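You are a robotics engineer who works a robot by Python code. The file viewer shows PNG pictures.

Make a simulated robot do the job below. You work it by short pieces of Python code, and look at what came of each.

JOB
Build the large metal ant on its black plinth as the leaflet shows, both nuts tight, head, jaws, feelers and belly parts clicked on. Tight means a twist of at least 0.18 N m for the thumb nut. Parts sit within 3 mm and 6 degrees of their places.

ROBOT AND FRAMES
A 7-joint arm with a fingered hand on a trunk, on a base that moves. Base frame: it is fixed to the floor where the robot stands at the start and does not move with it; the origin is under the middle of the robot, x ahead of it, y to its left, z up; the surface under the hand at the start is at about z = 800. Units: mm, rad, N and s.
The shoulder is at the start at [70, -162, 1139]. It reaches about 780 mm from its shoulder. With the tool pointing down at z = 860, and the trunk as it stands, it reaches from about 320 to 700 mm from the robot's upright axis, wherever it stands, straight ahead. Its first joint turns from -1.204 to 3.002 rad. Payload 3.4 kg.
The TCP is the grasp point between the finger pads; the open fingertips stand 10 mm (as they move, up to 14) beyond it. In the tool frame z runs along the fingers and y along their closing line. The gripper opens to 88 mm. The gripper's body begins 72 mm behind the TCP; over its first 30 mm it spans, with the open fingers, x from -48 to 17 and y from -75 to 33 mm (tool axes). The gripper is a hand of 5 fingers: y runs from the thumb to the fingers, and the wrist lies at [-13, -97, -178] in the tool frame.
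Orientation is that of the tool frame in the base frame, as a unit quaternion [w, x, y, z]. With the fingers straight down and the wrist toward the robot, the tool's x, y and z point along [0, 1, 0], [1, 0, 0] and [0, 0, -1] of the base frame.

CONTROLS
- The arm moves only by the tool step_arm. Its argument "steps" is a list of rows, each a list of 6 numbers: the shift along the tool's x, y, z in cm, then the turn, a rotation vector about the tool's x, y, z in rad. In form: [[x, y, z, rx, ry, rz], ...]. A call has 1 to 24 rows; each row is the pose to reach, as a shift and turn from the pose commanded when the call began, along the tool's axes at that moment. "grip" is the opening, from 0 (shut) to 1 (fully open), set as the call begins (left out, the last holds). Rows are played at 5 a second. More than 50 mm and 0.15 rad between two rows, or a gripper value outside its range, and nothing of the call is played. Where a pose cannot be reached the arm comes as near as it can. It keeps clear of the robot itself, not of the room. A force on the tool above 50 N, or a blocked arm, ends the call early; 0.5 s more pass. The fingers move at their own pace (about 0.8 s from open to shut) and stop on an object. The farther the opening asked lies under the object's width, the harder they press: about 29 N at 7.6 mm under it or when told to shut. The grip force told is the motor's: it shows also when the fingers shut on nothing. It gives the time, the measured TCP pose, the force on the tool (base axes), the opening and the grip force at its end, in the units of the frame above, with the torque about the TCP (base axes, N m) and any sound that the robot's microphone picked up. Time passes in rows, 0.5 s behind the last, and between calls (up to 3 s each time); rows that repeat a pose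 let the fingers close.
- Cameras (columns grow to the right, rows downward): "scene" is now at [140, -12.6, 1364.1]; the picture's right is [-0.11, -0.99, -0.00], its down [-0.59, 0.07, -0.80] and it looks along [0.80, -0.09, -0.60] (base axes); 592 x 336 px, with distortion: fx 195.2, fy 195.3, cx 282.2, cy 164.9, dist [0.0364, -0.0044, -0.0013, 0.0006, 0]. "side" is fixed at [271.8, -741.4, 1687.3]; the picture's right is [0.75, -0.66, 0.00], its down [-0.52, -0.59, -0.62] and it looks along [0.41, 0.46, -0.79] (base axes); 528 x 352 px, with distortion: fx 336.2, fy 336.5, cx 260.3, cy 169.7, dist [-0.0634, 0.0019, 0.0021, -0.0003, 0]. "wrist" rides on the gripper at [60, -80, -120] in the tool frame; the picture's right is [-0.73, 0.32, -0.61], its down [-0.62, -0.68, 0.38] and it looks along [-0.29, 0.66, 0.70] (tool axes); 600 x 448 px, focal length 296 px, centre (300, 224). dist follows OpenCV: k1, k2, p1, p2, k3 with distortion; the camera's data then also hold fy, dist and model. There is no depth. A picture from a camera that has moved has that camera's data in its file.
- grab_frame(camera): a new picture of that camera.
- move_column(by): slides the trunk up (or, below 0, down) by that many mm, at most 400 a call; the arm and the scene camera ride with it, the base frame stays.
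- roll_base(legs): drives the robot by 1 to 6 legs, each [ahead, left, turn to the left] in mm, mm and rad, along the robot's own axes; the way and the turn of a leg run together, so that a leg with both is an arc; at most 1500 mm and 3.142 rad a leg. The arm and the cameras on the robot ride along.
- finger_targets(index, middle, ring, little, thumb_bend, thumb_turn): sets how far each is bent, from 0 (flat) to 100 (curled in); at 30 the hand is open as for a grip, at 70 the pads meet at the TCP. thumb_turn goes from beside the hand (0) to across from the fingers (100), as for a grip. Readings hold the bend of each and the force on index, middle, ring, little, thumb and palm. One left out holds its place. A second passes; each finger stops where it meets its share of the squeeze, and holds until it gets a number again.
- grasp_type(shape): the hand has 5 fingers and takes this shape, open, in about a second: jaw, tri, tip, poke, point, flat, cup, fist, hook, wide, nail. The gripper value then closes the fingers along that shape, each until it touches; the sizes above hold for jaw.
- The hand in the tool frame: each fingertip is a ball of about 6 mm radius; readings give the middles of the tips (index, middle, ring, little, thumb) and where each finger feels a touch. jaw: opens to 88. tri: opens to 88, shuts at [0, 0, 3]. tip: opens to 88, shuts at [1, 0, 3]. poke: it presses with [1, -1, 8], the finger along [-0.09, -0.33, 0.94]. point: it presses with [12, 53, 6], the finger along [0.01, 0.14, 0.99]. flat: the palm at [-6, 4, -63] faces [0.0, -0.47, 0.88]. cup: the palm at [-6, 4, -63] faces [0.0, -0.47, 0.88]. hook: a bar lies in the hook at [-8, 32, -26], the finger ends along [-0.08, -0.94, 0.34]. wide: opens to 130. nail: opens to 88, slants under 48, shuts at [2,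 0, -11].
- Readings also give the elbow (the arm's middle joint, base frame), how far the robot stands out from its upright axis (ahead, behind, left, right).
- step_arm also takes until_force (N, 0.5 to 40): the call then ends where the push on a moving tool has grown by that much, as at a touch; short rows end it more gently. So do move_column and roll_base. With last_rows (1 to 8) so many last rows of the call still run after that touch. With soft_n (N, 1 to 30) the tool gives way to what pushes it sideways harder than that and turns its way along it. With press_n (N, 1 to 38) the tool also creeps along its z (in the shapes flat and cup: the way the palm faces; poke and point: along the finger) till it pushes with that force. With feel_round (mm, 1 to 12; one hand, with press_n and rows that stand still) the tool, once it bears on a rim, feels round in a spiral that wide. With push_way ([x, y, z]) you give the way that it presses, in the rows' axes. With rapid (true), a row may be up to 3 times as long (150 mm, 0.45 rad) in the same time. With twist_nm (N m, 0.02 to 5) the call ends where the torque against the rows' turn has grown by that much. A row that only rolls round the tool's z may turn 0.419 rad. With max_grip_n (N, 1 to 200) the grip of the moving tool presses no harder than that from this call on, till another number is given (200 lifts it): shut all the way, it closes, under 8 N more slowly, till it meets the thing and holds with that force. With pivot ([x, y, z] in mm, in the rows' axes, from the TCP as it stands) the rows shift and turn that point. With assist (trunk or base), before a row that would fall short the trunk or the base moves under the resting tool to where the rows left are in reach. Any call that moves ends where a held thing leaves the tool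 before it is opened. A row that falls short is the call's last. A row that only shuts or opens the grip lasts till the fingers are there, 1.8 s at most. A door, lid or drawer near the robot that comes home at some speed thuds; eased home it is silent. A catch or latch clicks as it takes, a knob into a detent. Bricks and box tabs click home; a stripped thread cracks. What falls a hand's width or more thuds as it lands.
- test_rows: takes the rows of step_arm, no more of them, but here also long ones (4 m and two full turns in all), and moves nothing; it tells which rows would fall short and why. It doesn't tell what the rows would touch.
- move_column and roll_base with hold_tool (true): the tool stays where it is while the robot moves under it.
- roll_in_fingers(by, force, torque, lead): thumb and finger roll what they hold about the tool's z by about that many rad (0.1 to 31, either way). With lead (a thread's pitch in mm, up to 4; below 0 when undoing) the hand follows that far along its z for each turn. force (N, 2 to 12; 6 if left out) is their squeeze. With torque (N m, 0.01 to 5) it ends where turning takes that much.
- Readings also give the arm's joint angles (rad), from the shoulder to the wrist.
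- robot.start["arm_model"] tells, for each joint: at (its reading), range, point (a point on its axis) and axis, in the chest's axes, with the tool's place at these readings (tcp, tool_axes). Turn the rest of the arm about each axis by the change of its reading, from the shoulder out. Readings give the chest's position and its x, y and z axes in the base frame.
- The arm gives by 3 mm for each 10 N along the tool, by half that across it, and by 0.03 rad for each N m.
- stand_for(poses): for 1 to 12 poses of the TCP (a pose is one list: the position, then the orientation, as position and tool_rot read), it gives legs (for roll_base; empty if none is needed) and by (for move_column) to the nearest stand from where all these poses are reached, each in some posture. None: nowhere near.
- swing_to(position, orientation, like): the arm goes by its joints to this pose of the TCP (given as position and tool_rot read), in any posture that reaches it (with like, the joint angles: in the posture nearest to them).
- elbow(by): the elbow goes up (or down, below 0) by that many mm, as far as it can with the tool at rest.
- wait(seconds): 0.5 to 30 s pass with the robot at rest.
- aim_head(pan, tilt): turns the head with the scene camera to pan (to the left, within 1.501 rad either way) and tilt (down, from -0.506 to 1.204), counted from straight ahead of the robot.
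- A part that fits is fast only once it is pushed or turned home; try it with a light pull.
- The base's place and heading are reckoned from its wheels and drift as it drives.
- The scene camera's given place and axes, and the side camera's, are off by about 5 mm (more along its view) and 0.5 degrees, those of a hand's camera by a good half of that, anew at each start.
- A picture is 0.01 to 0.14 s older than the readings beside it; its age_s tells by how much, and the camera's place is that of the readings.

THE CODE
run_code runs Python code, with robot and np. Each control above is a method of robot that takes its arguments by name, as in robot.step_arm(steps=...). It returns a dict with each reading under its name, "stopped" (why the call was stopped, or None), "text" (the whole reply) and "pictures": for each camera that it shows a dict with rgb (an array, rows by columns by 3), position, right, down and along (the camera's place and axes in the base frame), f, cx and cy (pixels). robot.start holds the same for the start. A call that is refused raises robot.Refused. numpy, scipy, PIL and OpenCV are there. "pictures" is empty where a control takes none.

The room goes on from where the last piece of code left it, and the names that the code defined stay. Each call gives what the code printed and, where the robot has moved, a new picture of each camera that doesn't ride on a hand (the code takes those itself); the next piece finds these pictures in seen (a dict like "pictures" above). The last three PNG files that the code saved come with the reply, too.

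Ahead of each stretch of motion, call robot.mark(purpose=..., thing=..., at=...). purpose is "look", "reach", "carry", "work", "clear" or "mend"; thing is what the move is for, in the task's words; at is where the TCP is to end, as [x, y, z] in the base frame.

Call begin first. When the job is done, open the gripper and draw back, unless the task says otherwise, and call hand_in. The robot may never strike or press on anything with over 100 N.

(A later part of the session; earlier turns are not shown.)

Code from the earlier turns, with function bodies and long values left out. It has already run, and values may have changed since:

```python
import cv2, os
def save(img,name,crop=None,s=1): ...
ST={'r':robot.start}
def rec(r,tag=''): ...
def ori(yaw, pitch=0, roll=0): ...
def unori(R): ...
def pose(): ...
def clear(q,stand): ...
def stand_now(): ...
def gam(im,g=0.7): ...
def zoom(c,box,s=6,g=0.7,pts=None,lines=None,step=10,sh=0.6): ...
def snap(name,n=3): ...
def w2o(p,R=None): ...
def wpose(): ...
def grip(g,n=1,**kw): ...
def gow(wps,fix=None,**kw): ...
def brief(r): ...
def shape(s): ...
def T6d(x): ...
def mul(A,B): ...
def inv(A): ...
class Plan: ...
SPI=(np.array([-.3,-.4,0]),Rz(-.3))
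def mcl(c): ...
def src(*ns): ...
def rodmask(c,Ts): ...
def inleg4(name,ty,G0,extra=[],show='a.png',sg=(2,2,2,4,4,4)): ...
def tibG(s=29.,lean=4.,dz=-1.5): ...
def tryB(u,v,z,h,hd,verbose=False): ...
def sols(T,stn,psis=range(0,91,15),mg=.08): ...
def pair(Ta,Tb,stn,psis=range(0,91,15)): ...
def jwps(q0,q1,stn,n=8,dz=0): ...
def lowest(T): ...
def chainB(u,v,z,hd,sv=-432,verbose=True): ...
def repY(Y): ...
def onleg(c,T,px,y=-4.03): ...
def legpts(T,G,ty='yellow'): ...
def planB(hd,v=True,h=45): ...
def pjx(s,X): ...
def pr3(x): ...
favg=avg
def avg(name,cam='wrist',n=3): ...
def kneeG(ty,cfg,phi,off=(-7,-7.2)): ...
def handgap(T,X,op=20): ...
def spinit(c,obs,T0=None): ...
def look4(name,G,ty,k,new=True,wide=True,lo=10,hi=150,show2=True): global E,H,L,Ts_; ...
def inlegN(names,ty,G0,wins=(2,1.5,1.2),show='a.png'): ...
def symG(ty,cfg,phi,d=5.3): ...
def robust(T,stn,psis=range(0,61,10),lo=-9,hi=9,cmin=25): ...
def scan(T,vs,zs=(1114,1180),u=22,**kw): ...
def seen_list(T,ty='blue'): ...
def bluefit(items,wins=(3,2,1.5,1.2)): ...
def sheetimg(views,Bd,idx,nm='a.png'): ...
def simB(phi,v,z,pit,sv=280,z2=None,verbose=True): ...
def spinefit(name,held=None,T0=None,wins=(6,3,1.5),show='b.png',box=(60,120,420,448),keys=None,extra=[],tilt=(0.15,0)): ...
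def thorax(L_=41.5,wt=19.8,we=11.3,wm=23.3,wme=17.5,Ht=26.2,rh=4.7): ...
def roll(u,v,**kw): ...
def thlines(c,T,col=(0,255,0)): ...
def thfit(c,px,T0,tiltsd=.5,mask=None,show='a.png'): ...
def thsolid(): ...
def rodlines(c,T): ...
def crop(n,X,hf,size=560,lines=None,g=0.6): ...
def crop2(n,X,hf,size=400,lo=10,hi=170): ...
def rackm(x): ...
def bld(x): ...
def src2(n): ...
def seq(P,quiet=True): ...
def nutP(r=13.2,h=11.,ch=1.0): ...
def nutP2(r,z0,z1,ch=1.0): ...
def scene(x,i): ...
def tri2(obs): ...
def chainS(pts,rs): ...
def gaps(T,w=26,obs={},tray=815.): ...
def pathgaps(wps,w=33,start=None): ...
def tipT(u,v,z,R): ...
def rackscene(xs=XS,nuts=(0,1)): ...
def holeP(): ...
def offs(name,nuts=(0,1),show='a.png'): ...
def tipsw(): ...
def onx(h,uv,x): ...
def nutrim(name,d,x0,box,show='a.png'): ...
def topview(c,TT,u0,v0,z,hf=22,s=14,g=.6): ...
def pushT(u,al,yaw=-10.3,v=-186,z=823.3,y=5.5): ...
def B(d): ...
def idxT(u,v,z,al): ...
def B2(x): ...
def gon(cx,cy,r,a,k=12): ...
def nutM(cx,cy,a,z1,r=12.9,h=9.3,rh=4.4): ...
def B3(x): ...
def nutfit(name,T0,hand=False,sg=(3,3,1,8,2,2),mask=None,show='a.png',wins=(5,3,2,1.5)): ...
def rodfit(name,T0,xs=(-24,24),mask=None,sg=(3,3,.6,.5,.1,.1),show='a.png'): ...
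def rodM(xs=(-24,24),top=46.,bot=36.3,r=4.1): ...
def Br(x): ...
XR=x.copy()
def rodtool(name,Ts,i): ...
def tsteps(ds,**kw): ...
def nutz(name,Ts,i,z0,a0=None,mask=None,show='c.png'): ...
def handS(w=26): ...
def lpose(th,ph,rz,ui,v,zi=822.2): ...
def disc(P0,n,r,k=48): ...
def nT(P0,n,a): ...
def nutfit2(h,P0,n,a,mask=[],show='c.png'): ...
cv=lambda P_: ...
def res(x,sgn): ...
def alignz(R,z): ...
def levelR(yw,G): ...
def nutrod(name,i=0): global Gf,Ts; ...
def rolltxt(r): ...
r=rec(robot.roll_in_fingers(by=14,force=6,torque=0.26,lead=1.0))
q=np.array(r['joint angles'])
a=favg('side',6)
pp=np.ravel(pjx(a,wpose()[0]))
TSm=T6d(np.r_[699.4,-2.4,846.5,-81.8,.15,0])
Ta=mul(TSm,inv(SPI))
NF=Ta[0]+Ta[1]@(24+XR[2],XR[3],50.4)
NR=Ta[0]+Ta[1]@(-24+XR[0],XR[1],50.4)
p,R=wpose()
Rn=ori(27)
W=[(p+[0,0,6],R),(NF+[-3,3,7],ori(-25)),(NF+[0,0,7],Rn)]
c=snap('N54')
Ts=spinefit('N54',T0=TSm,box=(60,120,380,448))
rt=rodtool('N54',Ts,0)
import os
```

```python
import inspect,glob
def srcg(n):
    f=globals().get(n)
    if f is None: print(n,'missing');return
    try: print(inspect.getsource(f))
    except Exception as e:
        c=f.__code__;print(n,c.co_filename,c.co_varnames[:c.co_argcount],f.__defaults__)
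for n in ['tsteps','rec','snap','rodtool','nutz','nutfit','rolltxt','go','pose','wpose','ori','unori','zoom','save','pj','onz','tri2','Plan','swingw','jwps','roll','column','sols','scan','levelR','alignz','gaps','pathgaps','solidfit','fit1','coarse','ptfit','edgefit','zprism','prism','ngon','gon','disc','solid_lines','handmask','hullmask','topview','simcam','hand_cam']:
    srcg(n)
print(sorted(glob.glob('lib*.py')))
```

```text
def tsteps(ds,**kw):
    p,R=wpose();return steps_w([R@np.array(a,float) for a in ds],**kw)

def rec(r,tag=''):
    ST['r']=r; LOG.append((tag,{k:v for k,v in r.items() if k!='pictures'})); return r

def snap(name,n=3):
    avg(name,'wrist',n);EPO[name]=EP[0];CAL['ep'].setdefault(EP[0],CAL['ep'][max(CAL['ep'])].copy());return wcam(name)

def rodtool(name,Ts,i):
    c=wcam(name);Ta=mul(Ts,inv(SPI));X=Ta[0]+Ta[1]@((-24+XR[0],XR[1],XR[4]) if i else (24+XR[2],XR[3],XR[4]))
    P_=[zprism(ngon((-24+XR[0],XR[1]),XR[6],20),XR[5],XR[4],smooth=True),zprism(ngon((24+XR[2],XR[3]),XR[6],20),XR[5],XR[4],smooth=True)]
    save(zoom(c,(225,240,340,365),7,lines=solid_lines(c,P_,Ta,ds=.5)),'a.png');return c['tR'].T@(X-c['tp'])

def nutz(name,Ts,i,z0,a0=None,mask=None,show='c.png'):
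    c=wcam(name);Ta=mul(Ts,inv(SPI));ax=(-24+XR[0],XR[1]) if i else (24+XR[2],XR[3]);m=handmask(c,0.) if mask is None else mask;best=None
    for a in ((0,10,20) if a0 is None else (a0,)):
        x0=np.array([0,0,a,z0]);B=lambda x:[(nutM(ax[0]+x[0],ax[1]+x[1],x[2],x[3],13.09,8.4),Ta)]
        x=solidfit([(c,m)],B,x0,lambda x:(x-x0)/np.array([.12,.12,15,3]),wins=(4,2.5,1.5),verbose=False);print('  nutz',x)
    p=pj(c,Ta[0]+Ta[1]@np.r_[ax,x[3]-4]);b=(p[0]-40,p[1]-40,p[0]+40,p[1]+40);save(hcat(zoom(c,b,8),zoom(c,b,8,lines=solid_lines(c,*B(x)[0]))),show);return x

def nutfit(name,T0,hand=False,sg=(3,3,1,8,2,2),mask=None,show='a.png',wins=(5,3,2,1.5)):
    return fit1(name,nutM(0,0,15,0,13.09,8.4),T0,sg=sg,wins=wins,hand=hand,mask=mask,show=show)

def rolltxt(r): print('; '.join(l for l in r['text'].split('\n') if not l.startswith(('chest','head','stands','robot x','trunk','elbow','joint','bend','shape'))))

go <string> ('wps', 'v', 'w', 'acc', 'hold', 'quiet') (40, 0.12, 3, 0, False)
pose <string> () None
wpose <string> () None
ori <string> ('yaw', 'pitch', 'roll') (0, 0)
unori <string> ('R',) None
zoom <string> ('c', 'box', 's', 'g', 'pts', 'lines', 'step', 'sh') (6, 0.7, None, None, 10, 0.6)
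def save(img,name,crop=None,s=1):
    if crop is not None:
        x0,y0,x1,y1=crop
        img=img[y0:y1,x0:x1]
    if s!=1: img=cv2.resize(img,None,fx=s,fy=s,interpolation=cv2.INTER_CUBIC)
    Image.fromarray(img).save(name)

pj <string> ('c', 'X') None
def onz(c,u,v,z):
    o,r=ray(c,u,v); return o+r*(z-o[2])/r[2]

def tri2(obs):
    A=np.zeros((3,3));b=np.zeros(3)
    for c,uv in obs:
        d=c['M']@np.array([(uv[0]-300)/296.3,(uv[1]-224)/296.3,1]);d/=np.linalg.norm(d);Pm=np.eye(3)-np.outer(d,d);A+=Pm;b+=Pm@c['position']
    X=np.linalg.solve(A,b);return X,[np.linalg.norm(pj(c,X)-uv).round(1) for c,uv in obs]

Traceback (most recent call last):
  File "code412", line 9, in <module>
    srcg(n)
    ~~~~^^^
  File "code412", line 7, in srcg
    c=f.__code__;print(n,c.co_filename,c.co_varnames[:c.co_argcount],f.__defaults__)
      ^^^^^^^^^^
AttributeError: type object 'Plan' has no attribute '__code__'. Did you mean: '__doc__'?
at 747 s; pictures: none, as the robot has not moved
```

```python
import re
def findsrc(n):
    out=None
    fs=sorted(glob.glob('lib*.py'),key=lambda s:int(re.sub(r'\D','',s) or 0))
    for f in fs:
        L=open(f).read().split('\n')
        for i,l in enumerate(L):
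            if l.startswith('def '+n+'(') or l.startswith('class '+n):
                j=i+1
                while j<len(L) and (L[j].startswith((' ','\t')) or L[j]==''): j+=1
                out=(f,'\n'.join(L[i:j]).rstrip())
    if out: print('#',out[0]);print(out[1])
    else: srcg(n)
for n in ['go','pose','wpose','ori','unori','zoom','Plan','swingw','jwps','roll','column','sols','scan','levelR','alignz','gaps','pathgaps','handS']:
    try: findsrc(n)
    except Exception as e: print(n,e)
```

```text
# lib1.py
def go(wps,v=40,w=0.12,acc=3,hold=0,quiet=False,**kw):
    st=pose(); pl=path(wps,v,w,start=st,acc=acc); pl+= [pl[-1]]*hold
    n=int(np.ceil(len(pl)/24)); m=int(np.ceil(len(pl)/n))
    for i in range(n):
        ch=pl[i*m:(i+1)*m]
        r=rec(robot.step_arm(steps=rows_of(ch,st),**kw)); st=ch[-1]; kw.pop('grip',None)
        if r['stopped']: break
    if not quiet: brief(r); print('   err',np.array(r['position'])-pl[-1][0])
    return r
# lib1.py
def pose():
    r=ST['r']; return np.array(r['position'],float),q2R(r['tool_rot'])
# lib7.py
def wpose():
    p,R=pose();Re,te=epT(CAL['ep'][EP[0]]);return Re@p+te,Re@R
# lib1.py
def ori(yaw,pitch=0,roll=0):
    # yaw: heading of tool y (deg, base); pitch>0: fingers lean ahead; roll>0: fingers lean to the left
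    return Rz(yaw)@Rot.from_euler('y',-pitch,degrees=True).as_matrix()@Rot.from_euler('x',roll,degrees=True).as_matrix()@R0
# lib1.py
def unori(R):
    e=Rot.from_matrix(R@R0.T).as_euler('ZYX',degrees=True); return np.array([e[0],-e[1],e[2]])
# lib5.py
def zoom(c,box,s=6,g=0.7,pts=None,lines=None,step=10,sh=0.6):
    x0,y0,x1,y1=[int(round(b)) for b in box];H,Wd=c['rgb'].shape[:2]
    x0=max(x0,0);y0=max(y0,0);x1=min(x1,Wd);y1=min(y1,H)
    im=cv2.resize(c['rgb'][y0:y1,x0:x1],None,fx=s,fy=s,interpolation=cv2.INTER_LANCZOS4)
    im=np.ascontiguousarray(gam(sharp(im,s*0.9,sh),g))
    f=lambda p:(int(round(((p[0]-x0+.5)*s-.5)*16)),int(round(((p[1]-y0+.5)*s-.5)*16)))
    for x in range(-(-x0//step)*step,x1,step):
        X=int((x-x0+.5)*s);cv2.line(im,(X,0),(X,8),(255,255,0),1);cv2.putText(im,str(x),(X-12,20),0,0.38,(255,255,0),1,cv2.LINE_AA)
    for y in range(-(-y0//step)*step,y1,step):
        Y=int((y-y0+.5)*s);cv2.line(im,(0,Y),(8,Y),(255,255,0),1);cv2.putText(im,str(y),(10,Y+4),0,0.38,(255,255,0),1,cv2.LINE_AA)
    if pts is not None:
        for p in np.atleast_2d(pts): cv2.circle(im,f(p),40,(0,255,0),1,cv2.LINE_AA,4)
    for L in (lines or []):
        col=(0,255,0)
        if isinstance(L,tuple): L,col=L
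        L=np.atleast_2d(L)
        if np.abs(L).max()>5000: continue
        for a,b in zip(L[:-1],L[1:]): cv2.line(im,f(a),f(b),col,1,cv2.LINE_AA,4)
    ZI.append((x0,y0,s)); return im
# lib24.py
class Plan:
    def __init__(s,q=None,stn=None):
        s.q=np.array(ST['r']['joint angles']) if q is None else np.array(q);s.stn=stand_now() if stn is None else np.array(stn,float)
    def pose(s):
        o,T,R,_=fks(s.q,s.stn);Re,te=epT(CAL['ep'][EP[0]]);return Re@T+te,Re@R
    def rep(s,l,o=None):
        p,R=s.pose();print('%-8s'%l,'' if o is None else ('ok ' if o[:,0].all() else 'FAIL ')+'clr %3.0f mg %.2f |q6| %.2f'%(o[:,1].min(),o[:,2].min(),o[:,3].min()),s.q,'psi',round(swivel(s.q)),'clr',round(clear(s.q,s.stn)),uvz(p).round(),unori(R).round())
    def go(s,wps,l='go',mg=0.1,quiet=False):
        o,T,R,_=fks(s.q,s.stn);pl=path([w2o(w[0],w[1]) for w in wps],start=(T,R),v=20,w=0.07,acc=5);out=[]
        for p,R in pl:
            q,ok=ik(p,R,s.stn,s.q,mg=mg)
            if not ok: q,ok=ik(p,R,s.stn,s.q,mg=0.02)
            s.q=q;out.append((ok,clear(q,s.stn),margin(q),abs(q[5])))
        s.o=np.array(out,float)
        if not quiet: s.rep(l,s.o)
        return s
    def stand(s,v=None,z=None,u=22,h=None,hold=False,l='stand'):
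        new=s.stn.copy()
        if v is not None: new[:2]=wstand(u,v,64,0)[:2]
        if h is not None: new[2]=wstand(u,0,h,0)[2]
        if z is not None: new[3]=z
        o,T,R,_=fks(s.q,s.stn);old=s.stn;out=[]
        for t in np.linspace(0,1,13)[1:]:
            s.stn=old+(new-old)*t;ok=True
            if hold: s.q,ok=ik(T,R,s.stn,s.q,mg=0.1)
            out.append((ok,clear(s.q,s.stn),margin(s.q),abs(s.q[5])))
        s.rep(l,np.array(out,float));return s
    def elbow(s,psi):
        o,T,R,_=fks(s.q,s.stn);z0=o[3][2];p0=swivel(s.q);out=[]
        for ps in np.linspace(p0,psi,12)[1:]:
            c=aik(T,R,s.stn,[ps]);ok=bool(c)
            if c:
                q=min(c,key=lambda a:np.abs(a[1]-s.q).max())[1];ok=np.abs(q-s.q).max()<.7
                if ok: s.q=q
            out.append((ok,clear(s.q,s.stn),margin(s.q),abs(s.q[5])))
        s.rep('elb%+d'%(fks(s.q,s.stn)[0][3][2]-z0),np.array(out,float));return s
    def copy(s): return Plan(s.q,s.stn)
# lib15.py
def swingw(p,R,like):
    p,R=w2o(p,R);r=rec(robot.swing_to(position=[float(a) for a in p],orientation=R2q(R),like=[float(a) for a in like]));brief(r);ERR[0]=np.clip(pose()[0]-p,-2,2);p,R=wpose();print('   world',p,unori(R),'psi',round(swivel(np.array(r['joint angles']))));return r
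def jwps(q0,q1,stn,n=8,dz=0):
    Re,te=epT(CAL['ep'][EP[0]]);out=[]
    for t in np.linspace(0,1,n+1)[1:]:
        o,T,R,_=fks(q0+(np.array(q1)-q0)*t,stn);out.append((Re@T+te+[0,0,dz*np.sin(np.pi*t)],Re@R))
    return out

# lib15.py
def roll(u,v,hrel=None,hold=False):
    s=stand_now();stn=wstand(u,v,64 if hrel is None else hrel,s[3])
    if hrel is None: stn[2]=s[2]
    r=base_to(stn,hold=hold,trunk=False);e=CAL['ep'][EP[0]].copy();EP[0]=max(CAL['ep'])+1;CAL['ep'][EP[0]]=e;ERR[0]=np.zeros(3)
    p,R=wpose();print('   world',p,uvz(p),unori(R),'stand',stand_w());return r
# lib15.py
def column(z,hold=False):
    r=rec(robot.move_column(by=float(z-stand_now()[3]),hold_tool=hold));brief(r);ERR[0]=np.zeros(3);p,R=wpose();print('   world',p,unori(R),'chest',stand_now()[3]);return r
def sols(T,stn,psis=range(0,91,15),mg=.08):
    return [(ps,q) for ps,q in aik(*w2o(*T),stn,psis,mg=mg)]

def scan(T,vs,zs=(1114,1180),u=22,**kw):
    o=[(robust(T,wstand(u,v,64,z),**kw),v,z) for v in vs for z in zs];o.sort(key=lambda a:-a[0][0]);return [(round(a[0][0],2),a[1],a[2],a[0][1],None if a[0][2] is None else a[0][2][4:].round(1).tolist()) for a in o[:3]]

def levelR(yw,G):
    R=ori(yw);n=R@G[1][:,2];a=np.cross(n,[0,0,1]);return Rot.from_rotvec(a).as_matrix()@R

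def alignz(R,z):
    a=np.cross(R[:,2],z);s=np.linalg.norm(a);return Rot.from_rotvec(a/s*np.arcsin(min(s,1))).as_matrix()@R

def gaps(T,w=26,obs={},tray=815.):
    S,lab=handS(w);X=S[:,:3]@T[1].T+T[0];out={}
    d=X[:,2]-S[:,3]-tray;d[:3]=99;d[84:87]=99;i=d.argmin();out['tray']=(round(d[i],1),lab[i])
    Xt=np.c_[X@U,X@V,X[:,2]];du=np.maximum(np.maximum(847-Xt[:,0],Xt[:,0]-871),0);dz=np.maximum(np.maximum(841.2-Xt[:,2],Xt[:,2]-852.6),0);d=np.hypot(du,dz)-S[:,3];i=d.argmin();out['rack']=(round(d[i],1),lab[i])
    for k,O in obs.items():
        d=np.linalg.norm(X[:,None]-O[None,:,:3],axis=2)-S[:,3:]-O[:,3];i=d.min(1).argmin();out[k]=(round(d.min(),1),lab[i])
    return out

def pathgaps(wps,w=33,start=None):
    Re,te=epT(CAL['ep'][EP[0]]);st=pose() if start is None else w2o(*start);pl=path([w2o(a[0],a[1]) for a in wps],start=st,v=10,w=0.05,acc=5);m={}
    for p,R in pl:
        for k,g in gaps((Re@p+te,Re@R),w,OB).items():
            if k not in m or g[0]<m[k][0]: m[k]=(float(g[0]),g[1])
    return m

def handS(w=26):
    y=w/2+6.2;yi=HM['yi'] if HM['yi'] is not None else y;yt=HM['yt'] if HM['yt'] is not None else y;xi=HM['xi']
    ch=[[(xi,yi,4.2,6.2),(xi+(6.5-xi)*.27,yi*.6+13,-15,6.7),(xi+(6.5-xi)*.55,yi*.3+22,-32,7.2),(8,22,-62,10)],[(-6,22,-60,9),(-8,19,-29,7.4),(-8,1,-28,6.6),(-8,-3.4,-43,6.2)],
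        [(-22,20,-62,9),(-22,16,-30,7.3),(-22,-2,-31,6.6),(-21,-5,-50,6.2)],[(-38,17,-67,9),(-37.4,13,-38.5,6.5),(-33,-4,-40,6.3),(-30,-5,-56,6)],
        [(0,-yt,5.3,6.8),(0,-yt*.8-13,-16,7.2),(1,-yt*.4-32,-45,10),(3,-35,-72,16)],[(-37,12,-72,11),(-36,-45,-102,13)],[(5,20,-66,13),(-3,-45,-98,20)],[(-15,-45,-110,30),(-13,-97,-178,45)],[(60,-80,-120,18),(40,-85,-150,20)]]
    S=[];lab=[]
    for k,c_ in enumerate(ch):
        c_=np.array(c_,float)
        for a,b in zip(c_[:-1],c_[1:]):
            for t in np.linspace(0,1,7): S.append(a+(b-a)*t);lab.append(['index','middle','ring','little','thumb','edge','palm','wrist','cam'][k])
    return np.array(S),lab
at 747 s; pictures: none, as the robot has not moved
```

```python
for n in ['solidfit','fit1','coarse','ptfit','edgefit','zprism','prism','ngon','gon','disc','solid_lines','handmask','hullmask','topview','simcam','hand_cam','track','setep','reloc','favg','pjx','stretch','crop','avg','T6d','x6','to_tool','w2o']:
    try: findsrc(n)
    except Exception as e: print(n,e)
```

```text
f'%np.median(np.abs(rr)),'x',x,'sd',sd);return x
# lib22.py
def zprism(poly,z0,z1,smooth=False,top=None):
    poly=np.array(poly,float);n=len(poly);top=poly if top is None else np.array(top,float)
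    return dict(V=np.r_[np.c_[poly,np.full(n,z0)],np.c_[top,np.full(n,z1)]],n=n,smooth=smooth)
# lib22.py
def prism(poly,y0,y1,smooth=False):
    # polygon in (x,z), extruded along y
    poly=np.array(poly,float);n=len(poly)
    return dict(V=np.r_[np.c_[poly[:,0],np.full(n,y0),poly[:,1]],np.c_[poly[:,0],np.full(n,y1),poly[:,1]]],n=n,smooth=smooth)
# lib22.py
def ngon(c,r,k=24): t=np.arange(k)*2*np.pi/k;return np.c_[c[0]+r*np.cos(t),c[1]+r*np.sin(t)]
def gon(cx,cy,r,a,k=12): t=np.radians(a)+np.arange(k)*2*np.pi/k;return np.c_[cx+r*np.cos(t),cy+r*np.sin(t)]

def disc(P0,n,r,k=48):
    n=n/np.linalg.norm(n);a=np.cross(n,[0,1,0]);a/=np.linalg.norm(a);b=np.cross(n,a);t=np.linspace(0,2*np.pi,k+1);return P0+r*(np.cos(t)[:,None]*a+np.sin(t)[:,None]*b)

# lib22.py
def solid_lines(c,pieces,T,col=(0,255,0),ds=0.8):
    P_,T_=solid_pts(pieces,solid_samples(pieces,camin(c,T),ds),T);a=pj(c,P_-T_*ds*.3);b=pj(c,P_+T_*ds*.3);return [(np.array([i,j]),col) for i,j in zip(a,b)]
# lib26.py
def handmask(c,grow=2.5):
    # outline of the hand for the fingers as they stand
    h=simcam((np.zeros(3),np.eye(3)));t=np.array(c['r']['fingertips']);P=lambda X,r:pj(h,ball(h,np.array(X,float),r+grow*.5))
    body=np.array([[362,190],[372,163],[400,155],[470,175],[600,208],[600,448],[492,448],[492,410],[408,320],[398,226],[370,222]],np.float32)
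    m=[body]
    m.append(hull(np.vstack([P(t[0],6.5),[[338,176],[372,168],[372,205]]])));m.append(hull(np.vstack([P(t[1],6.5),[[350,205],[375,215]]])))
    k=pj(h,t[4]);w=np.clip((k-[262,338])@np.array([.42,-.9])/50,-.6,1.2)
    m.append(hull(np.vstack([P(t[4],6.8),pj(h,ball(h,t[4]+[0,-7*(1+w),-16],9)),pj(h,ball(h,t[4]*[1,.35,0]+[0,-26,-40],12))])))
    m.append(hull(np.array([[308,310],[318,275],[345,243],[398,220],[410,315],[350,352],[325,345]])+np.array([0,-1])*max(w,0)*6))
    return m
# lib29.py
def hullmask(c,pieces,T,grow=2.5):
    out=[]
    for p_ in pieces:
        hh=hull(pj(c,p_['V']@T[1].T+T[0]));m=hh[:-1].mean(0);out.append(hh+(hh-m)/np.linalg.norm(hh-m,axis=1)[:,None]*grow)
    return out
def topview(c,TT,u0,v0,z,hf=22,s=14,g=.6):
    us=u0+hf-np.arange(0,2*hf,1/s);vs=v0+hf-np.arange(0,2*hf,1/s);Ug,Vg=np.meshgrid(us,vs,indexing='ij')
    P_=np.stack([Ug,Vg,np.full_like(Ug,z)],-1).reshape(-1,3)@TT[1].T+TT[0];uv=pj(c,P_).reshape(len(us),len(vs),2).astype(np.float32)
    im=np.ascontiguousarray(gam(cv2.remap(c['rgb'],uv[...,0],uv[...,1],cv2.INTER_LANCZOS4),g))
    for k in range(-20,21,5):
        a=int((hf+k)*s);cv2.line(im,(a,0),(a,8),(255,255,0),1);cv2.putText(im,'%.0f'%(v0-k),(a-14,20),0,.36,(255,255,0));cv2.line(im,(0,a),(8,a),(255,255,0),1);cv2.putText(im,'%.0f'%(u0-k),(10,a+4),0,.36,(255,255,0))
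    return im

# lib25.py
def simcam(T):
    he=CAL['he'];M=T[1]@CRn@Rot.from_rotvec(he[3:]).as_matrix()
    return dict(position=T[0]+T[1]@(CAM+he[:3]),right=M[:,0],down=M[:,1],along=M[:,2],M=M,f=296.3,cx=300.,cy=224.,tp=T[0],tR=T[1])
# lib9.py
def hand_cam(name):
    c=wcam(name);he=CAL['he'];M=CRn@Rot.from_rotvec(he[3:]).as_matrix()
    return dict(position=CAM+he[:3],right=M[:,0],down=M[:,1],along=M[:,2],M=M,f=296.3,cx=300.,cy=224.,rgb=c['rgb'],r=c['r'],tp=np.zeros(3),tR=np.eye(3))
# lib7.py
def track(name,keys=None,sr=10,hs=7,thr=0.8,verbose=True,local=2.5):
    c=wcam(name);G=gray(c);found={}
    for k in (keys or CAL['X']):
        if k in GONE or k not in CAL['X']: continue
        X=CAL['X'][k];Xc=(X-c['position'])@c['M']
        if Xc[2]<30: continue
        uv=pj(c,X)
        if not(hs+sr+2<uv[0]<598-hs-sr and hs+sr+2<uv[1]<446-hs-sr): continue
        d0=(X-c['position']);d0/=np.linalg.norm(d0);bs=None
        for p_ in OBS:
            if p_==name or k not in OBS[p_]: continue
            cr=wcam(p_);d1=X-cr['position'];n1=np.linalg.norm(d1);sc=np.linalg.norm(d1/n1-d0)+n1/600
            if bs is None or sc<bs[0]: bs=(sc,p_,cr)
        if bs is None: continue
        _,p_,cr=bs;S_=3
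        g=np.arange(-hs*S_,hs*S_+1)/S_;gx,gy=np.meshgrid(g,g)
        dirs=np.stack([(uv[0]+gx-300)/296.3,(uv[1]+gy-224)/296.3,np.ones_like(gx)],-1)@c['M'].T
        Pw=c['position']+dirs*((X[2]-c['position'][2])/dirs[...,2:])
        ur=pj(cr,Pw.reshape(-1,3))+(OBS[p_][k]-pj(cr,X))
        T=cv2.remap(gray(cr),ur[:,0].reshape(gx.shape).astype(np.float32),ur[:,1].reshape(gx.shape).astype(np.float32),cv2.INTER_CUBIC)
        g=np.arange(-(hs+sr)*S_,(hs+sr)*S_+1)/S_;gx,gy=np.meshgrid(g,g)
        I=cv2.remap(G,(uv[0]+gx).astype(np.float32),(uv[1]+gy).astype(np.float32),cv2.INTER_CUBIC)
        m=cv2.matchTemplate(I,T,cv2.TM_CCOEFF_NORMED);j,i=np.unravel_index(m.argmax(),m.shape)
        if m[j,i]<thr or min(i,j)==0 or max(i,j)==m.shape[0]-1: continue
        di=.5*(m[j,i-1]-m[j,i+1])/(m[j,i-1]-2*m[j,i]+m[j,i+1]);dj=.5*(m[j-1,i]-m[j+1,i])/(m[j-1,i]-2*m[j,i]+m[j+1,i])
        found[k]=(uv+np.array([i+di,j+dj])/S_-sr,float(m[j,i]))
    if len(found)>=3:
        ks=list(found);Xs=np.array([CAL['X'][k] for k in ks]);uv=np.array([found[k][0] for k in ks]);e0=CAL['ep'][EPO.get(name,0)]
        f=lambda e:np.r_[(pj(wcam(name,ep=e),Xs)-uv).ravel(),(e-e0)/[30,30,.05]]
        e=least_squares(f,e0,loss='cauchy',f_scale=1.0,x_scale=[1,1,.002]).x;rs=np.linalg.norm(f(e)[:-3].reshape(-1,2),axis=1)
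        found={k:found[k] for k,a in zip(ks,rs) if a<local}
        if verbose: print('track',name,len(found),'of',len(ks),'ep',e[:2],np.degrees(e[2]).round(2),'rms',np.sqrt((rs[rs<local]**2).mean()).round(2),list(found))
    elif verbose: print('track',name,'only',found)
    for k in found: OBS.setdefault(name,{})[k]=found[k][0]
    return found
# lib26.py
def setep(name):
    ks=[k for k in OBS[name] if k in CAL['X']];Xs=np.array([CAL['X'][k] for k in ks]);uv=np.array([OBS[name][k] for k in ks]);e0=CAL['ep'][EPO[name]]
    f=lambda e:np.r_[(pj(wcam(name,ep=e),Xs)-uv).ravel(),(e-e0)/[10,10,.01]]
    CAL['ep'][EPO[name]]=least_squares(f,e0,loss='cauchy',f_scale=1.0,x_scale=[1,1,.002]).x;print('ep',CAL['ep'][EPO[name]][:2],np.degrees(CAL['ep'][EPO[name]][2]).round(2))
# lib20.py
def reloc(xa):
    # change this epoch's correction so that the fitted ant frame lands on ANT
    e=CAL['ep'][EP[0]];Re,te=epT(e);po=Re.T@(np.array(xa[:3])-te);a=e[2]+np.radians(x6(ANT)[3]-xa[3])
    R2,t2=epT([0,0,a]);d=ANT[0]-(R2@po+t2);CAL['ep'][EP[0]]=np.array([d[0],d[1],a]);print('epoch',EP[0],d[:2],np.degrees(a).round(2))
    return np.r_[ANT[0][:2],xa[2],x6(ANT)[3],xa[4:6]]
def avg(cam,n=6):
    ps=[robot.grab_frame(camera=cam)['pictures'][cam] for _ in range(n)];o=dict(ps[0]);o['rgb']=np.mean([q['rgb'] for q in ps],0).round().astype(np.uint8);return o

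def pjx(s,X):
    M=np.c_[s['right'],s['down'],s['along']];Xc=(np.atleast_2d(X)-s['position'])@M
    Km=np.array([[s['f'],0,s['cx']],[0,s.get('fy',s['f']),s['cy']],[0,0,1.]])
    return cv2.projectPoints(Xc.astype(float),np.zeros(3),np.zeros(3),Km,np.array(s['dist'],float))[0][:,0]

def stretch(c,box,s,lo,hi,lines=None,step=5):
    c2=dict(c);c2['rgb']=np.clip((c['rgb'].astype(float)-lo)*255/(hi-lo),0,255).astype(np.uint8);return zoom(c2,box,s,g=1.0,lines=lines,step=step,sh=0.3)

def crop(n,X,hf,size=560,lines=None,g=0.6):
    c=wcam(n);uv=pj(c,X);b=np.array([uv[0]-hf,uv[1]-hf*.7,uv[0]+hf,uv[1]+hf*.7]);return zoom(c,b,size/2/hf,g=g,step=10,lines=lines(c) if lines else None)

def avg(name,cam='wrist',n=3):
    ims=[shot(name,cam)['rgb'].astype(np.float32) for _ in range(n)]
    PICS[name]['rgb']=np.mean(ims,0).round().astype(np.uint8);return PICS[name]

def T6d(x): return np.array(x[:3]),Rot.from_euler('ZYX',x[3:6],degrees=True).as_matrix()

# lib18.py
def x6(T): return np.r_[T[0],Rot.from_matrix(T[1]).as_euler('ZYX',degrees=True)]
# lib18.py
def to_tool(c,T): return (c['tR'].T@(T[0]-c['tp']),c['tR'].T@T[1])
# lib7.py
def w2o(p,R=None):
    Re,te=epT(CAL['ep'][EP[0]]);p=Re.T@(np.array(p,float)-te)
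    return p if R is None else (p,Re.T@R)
at 747 s; pictures: none, as the robot has not moved
```

```python
for n in ['solidfit','fit1','coarse','ptfit','edgefit']:
    try: findsrc(n)
    except Exception as e: print(n,e)
c=snap('N55');save(zoom(c,(0,0,600,448),2,step=50),'a.png');save(zoom(c,(225,220,380,370),6),'b.png')
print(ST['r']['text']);print(wpose()[0],unori(wpose()[1]),NF,NR)
```

```text
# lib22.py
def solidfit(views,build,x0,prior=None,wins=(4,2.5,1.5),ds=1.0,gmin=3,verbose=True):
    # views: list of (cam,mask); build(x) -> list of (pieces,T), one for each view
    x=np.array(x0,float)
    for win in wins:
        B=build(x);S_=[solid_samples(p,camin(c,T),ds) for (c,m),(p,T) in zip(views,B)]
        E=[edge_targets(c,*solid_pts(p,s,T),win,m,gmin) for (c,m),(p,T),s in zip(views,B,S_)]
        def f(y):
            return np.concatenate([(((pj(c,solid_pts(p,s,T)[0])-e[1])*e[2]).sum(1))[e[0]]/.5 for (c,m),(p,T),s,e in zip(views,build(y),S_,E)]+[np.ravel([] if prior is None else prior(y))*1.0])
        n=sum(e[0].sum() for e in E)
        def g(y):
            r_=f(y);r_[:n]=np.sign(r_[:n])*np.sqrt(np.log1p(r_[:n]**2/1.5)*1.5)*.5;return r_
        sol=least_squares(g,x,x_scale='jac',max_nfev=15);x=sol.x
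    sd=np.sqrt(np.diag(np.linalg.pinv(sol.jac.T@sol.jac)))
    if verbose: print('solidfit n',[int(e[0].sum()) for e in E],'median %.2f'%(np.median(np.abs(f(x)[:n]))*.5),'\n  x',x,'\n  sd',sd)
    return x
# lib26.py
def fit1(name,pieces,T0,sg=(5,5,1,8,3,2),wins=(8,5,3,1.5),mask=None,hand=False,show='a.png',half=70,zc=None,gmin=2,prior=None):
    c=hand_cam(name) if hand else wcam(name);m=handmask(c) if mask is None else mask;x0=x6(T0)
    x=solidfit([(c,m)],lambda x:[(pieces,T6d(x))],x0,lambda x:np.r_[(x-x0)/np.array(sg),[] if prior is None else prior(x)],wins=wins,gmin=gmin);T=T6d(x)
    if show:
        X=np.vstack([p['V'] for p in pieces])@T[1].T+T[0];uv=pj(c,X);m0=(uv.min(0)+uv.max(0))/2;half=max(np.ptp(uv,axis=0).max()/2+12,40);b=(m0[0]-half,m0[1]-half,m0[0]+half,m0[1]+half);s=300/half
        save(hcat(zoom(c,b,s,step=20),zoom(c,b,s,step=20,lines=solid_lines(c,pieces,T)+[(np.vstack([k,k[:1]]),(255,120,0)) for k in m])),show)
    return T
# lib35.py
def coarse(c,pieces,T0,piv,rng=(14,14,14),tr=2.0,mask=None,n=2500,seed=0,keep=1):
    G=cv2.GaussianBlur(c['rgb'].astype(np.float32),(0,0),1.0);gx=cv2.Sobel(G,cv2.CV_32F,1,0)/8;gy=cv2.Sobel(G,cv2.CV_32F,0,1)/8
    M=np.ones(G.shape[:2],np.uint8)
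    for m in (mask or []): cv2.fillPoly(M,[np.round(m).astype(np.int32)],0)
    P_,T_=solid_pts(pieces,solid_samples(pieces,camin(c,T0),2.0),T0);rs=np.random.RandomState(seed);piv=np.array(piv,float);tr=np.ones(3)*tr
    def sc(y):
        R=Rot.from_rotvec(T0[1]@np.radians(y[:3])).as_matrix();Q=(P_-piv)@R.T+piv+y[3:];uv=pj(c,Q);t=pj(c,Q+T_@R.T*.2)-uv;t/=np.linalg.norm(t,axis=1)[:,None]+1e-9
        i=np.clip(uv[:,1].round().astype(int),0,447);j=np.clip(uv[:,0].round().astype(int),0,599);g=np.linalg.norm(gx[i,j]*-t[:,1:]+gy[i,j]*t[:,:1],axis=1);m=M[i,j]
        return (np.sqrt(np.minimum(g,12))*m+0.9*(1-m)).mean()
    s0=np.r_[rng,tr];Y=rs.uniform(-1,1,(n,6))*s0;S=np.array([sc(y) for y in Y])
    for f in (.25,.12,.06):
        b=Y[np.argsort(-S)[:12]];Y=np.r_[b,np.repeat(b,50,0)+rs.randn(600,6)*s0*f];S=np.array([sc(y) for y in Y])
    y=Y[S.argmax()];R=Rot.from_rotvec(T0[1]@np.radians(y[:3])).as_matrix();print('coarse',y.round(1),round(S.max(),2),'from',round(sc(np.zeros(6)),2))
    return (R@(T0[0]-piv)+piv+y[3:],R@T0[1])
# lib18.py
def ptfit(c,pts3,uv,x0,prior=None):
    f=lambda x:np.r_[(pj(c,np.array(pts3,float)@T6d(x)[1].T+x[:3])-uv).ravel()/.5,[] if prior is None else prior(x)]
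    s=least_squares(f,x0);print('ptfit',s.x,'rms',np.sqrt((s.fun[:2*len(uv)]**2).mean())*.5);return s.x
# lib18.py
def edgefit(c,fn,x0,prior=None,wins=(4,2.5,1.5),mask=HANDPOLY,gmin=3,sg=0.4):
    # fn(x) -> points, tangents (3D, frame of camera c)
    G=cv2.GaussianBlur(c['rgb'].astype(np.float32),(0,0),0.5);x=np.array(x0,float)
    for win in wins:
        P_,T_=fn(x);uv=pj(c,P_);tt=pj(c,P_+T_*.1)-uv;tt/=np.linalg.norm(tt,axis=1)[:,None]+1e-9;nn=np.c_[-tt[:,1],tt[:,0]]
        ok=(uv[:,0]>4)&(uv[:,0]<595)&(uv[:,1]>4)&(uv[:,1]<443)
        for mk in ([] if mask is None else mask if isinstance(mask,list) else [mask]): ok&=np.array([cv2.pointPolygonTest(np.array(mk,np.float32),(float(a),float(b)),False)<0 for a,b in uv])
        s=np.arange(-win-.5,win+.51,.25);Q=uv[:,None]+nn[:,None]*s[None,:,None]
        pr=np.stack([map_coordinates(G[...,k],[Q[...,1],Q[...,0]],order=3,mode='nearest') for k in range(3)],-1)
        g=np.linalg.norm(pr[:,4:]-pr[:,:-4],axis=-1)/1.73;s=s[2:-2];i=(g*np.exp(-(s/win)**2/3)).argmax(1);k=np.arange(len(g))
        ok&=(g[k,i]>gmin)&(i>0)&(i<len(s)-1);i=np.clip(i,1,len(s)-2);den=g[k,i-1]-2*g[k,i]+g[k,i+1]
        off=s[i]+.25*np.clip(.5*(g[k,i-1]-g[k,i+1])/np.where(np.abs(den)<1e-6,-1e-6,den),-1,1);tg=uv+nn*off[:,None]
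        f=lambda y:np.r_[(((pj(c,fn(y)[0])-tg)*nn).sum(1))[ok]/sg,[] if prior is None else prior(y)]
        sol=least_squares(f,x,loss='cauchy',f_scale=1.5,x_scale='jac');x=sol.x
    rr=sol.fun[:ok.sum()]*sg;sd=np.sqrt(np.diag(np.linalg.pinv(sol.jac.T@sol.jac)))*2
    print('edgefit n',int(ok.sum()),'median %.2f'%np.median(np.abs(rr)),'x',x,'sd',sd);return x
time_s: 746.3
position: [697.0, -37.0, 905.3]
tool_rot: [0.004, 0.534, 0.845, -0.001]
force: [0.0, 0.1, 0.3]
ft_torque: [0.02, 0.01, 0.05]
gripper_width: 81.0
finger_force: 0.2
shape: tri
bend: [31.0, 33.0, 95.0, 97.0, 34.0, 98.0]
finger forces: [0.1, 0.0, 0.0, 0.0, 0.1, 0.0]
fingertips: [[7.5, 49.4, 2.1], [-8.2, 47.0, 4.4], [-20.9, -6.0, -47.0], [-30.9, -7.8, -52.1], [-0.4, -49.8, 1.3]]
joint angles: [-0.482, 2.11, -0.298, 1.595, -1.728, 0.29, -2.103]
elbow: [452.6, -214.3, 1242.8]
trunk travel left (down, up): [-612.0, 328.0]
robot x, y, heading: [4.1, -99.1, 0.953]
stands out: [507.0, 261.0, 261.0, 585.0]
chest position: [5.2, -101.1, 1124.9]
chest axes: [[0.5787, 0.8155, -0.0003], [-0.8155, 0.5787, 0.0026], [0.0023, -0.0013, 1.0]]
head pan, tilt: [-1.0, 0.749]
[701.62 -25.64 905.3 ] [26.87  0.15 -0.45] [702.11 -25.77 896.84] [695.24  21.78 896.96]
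at 749 s; pictures: a.png, b.png
```

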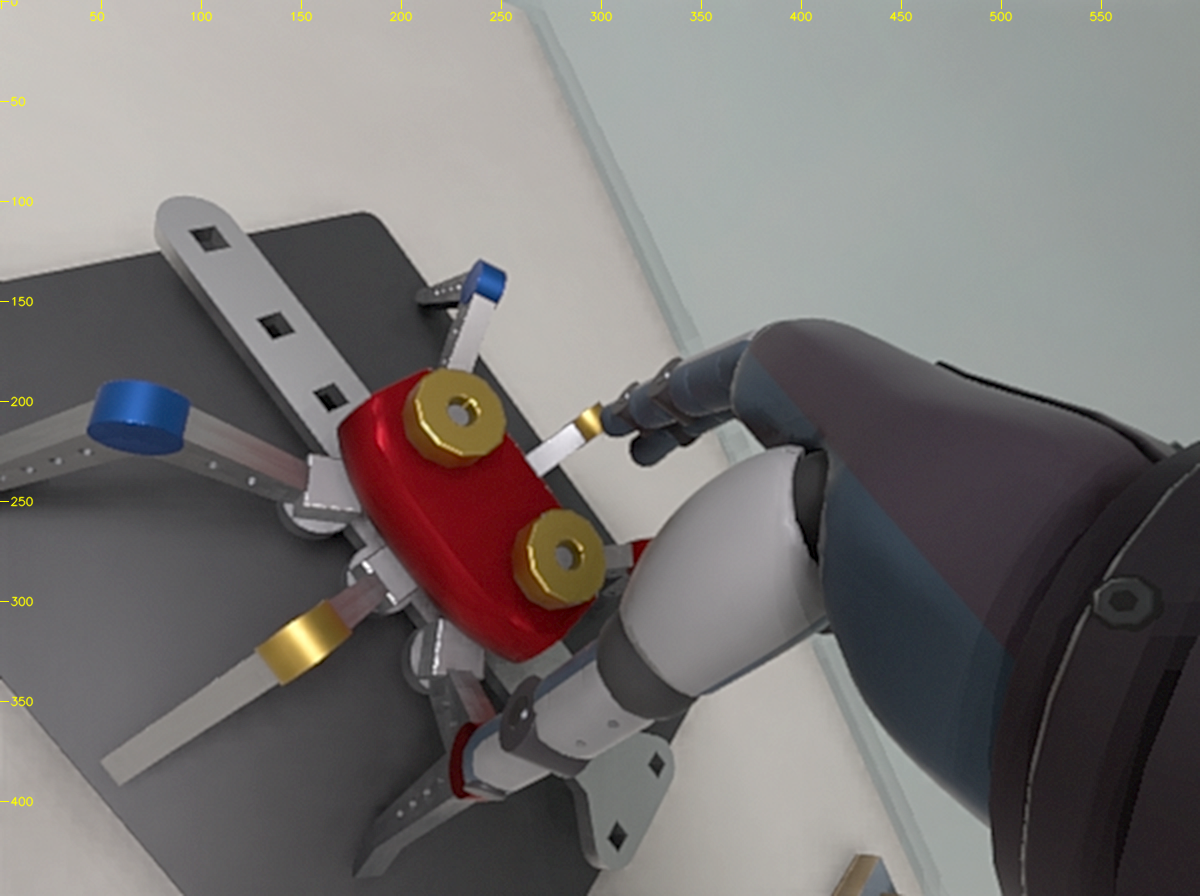

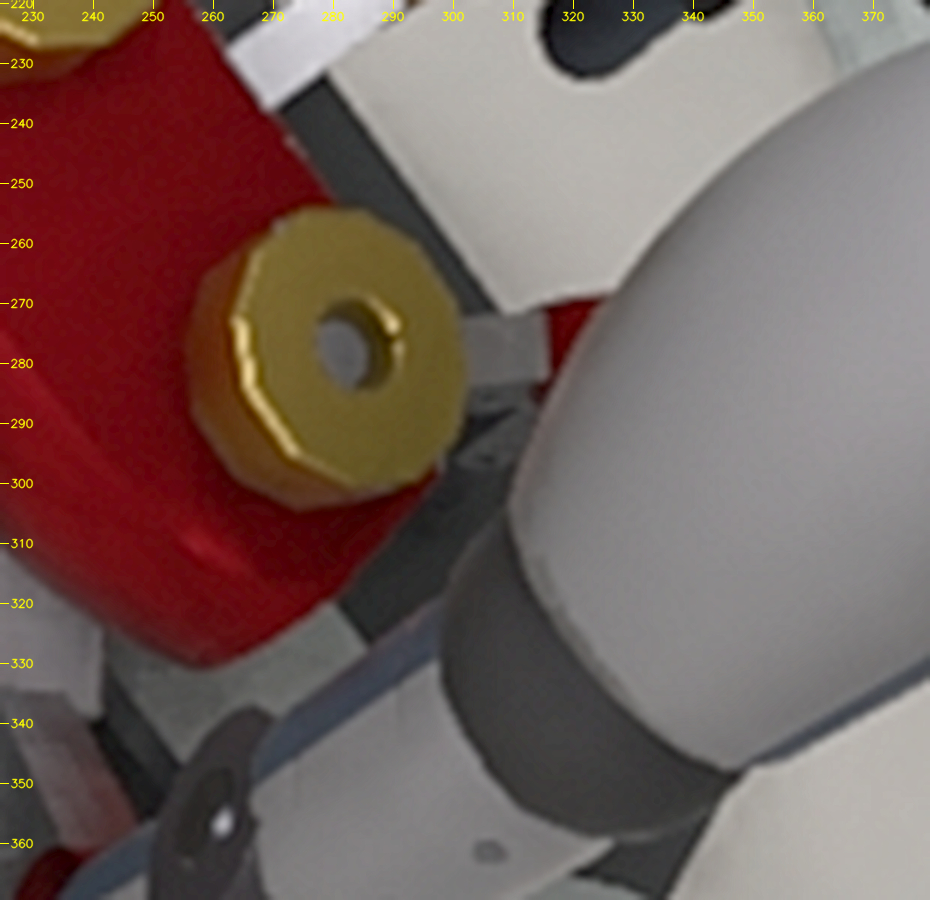

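```python
robot.mark(purpose='reach',thing='front thumb nut',at=[float(a) for a in w2o(NF+[0,0,1])])
r=tsteps([(0.3,0.6,.7),(0.6,1.2,2.5),(0.9,1.7,5),(0.9,1.7,6.8),(0.9,1.7,6.8),(0.9,1.7,6.8)],grip=0.43,max_grip_n=22)
print(r['fingertips'])
c=snap('N56');Ts=spinefit('N56',T0=Ts,show=None);print(rodtool('N56',Ts,0))
save(zoom(c,(225,220,380,370),6),'b.png')
```

```text
t 751.1 F [0.1, -0.1, -0.2] T [-0.01, -0.01, 0.02] w 37.3 ff 0.1 [0.0, 0.0, 0.0, 0.1, 0.0, 0.0] q [-0.511, 2.098, -0.276, 1.583, -1.761, 0.288, -2.077]
   > mean force: [0.41, 0.27, 0.02]
   moved [-0.   0.1 -7.8] world [701.62 -25.54 897.5 ] [26.87  0.15 -0.45] clear 64
[[7.6, 25.5, 3.3], [-6.6, 24.8, 3.2], [-20.9, -6.0, -47.0], [-30.9, -7.8, -52.1], [0.2, -25.3, 2.6]]
edgefit n 443 median 0.14 x [698.55  -1.91 846.87 -81.09] sd [0.07 0.06 0.12 0.03]
[0.35 0.07 4.93]
at 751 s; pictures: scene, side, a.png, b.png
```

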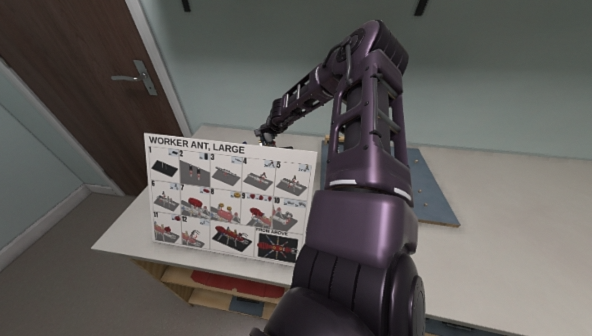

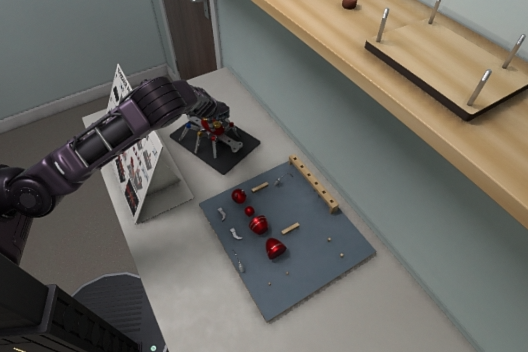

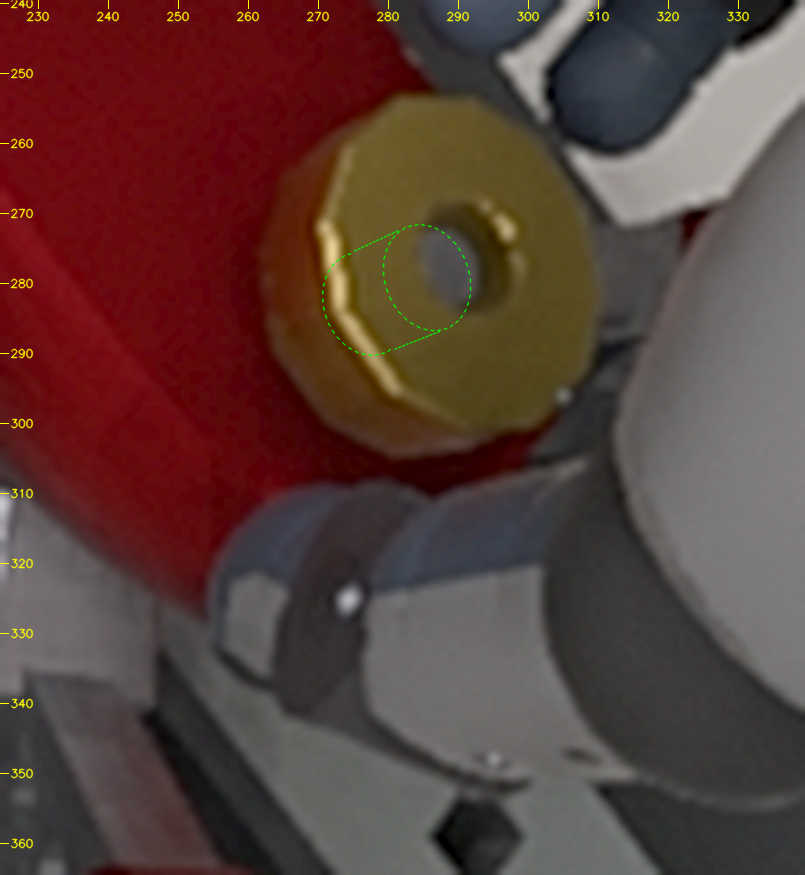

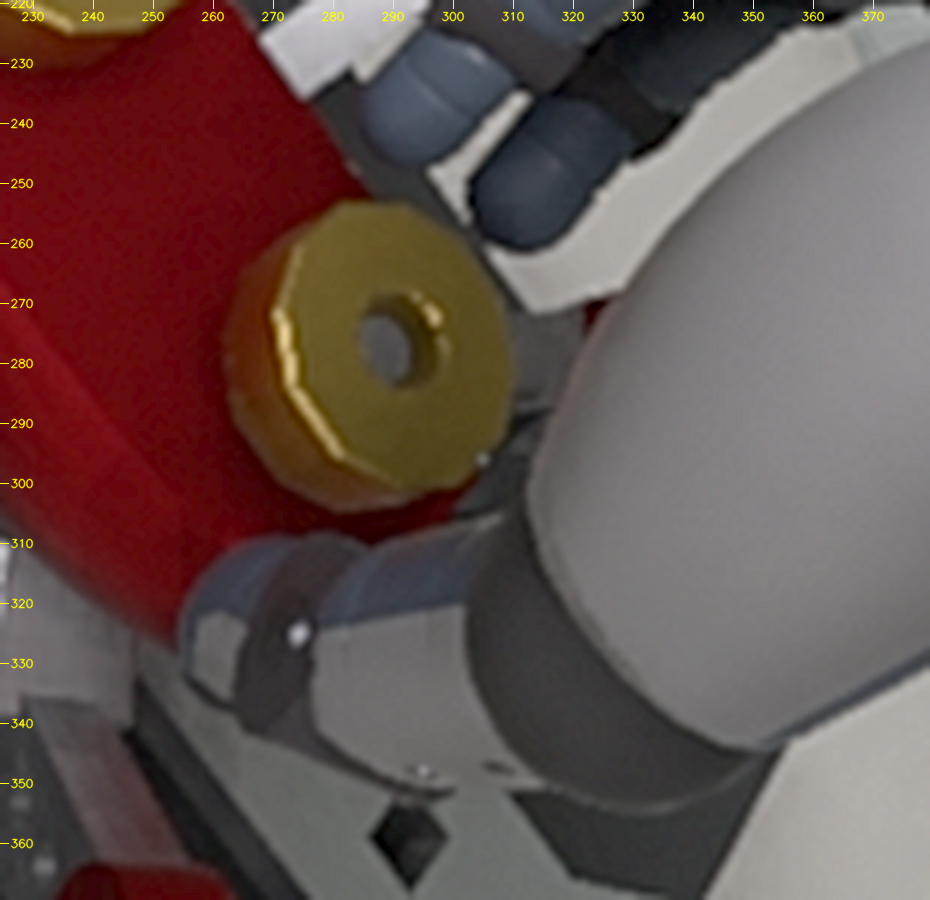

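```python
def tq(n=6):
    a=np.array([np.r_[(r_:=robot.grab_frame(camera='wrist'))['force'],r_['ft_torque']] for _ in range(n)]);print('   FT mean',a.mean(0).round(3),'sd',a.std(0).round(3));return a.mean(0)
t0=tq()
robot.mark(purpose='work',thing='front thumb nut',at=[float(a) for a in pose()[0]])
r=grip(0.,5,max_grip_n=20)
r=rec(robot.step_arm(steps=[[0,0,0,0,0,0.028*(i+1)] for i in range(24)],twist_nm=0.22));brief(r);print(wpose()[0],unori(wpose()[1]),r['fingertips'])
t1=tq()
c=snap('N57');save(zoom(c,(225,220,380,370),6),'b.png')
```

```text
Traceback (most recent call last):
  File "code417", line 3, in <module>
    t0=tq()
  File "code417", line 2, in tq
    a=np.array([np.r_[(r_:=robot.grab_frame(camera='wrist'))['force'],r_['ft_torque']] for _ in range(n)]);print('   FT mean',a.mean(0).round(3),'sd',a.std(0).round(3));return a.mean(0)
                      ~~~~~~~~~~~~~~~~~~~~~~~~~~~~~~~~~~~~~~^^^^^^^^^
KeyError: 'force'
at 751 s; pictures: none, as the robot has not moved
```

```python
robot.mark(purpose='work',thing='front thumb nut',at=[float(a) for a in pose()[0]])
r=grip(0.,5,max_grip_n=20)
r=rec(robot.step_arm(steps=[[0,0,0,0,0,0.028*(i+1)] for i in range(24)],twist_nm=0.22));brief(r);print(wpose()[0],unori(wpose()[1]),r['fingertips'])
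c=snap('N57');save(zoom(c,(225,220,380,370),6),'b.png')
```

```text
t 753.2 F [-2.2, -0.7, 0.3] T [-0.01, 0.0, -0.01] w 15.9 ff 20.4 [10.6, 8.9, 0.1, 0.0, 18.7, 0.0] q [-0.513, 2.098, -0.274, 1.583, -1.763, 0.288, -2.075]
   > mean force: [-0.96, -0.17, 0.03]
   > touch: [[5.0, 12.5, 3.7], [-5.7, 12.5, 4.6], -, -, [-0.8, -10.7, 2.6]]
   tips [[7.5, 14.5, 2.3], [-8.6, 14.6, 3.4], [-21.5, -5.6, -53.7], [-31.2, -6.1, -58.2], [-0.1, -13.4, 1.8]]
t 758.5 F [0.8, -3.6, 2.4] T [-0.01, -0.02, 0.24] w 15.2 ff 20.1 [13.9, 7.6, 0.0, 0.0, 22.4, 0.1] q [-0.611, 2.112, -0.11, 1.625, -1.972, 0.653, -1.466]
   > touch: [[5.0, 12.3, 3.2], [-5.8, 10.8, 3.2], -, -, [-0.5, -10.6, 2.3]]
   > stopped in row 18: the torque grew by the amount asked; the commanded pose is now the measured one
[702.95 -26.91 895.5 ] [0.96 0.16 0.16] [[7.3, 15.1, 2.9], [-7.3, 13.9, 2.8], [-21.3, -2.7, -55.6], [-30.9, -3.7, -59.9], [-2.4, -14.0, 2.5]]
at 758 s; pictures: scene, side, b.png
```

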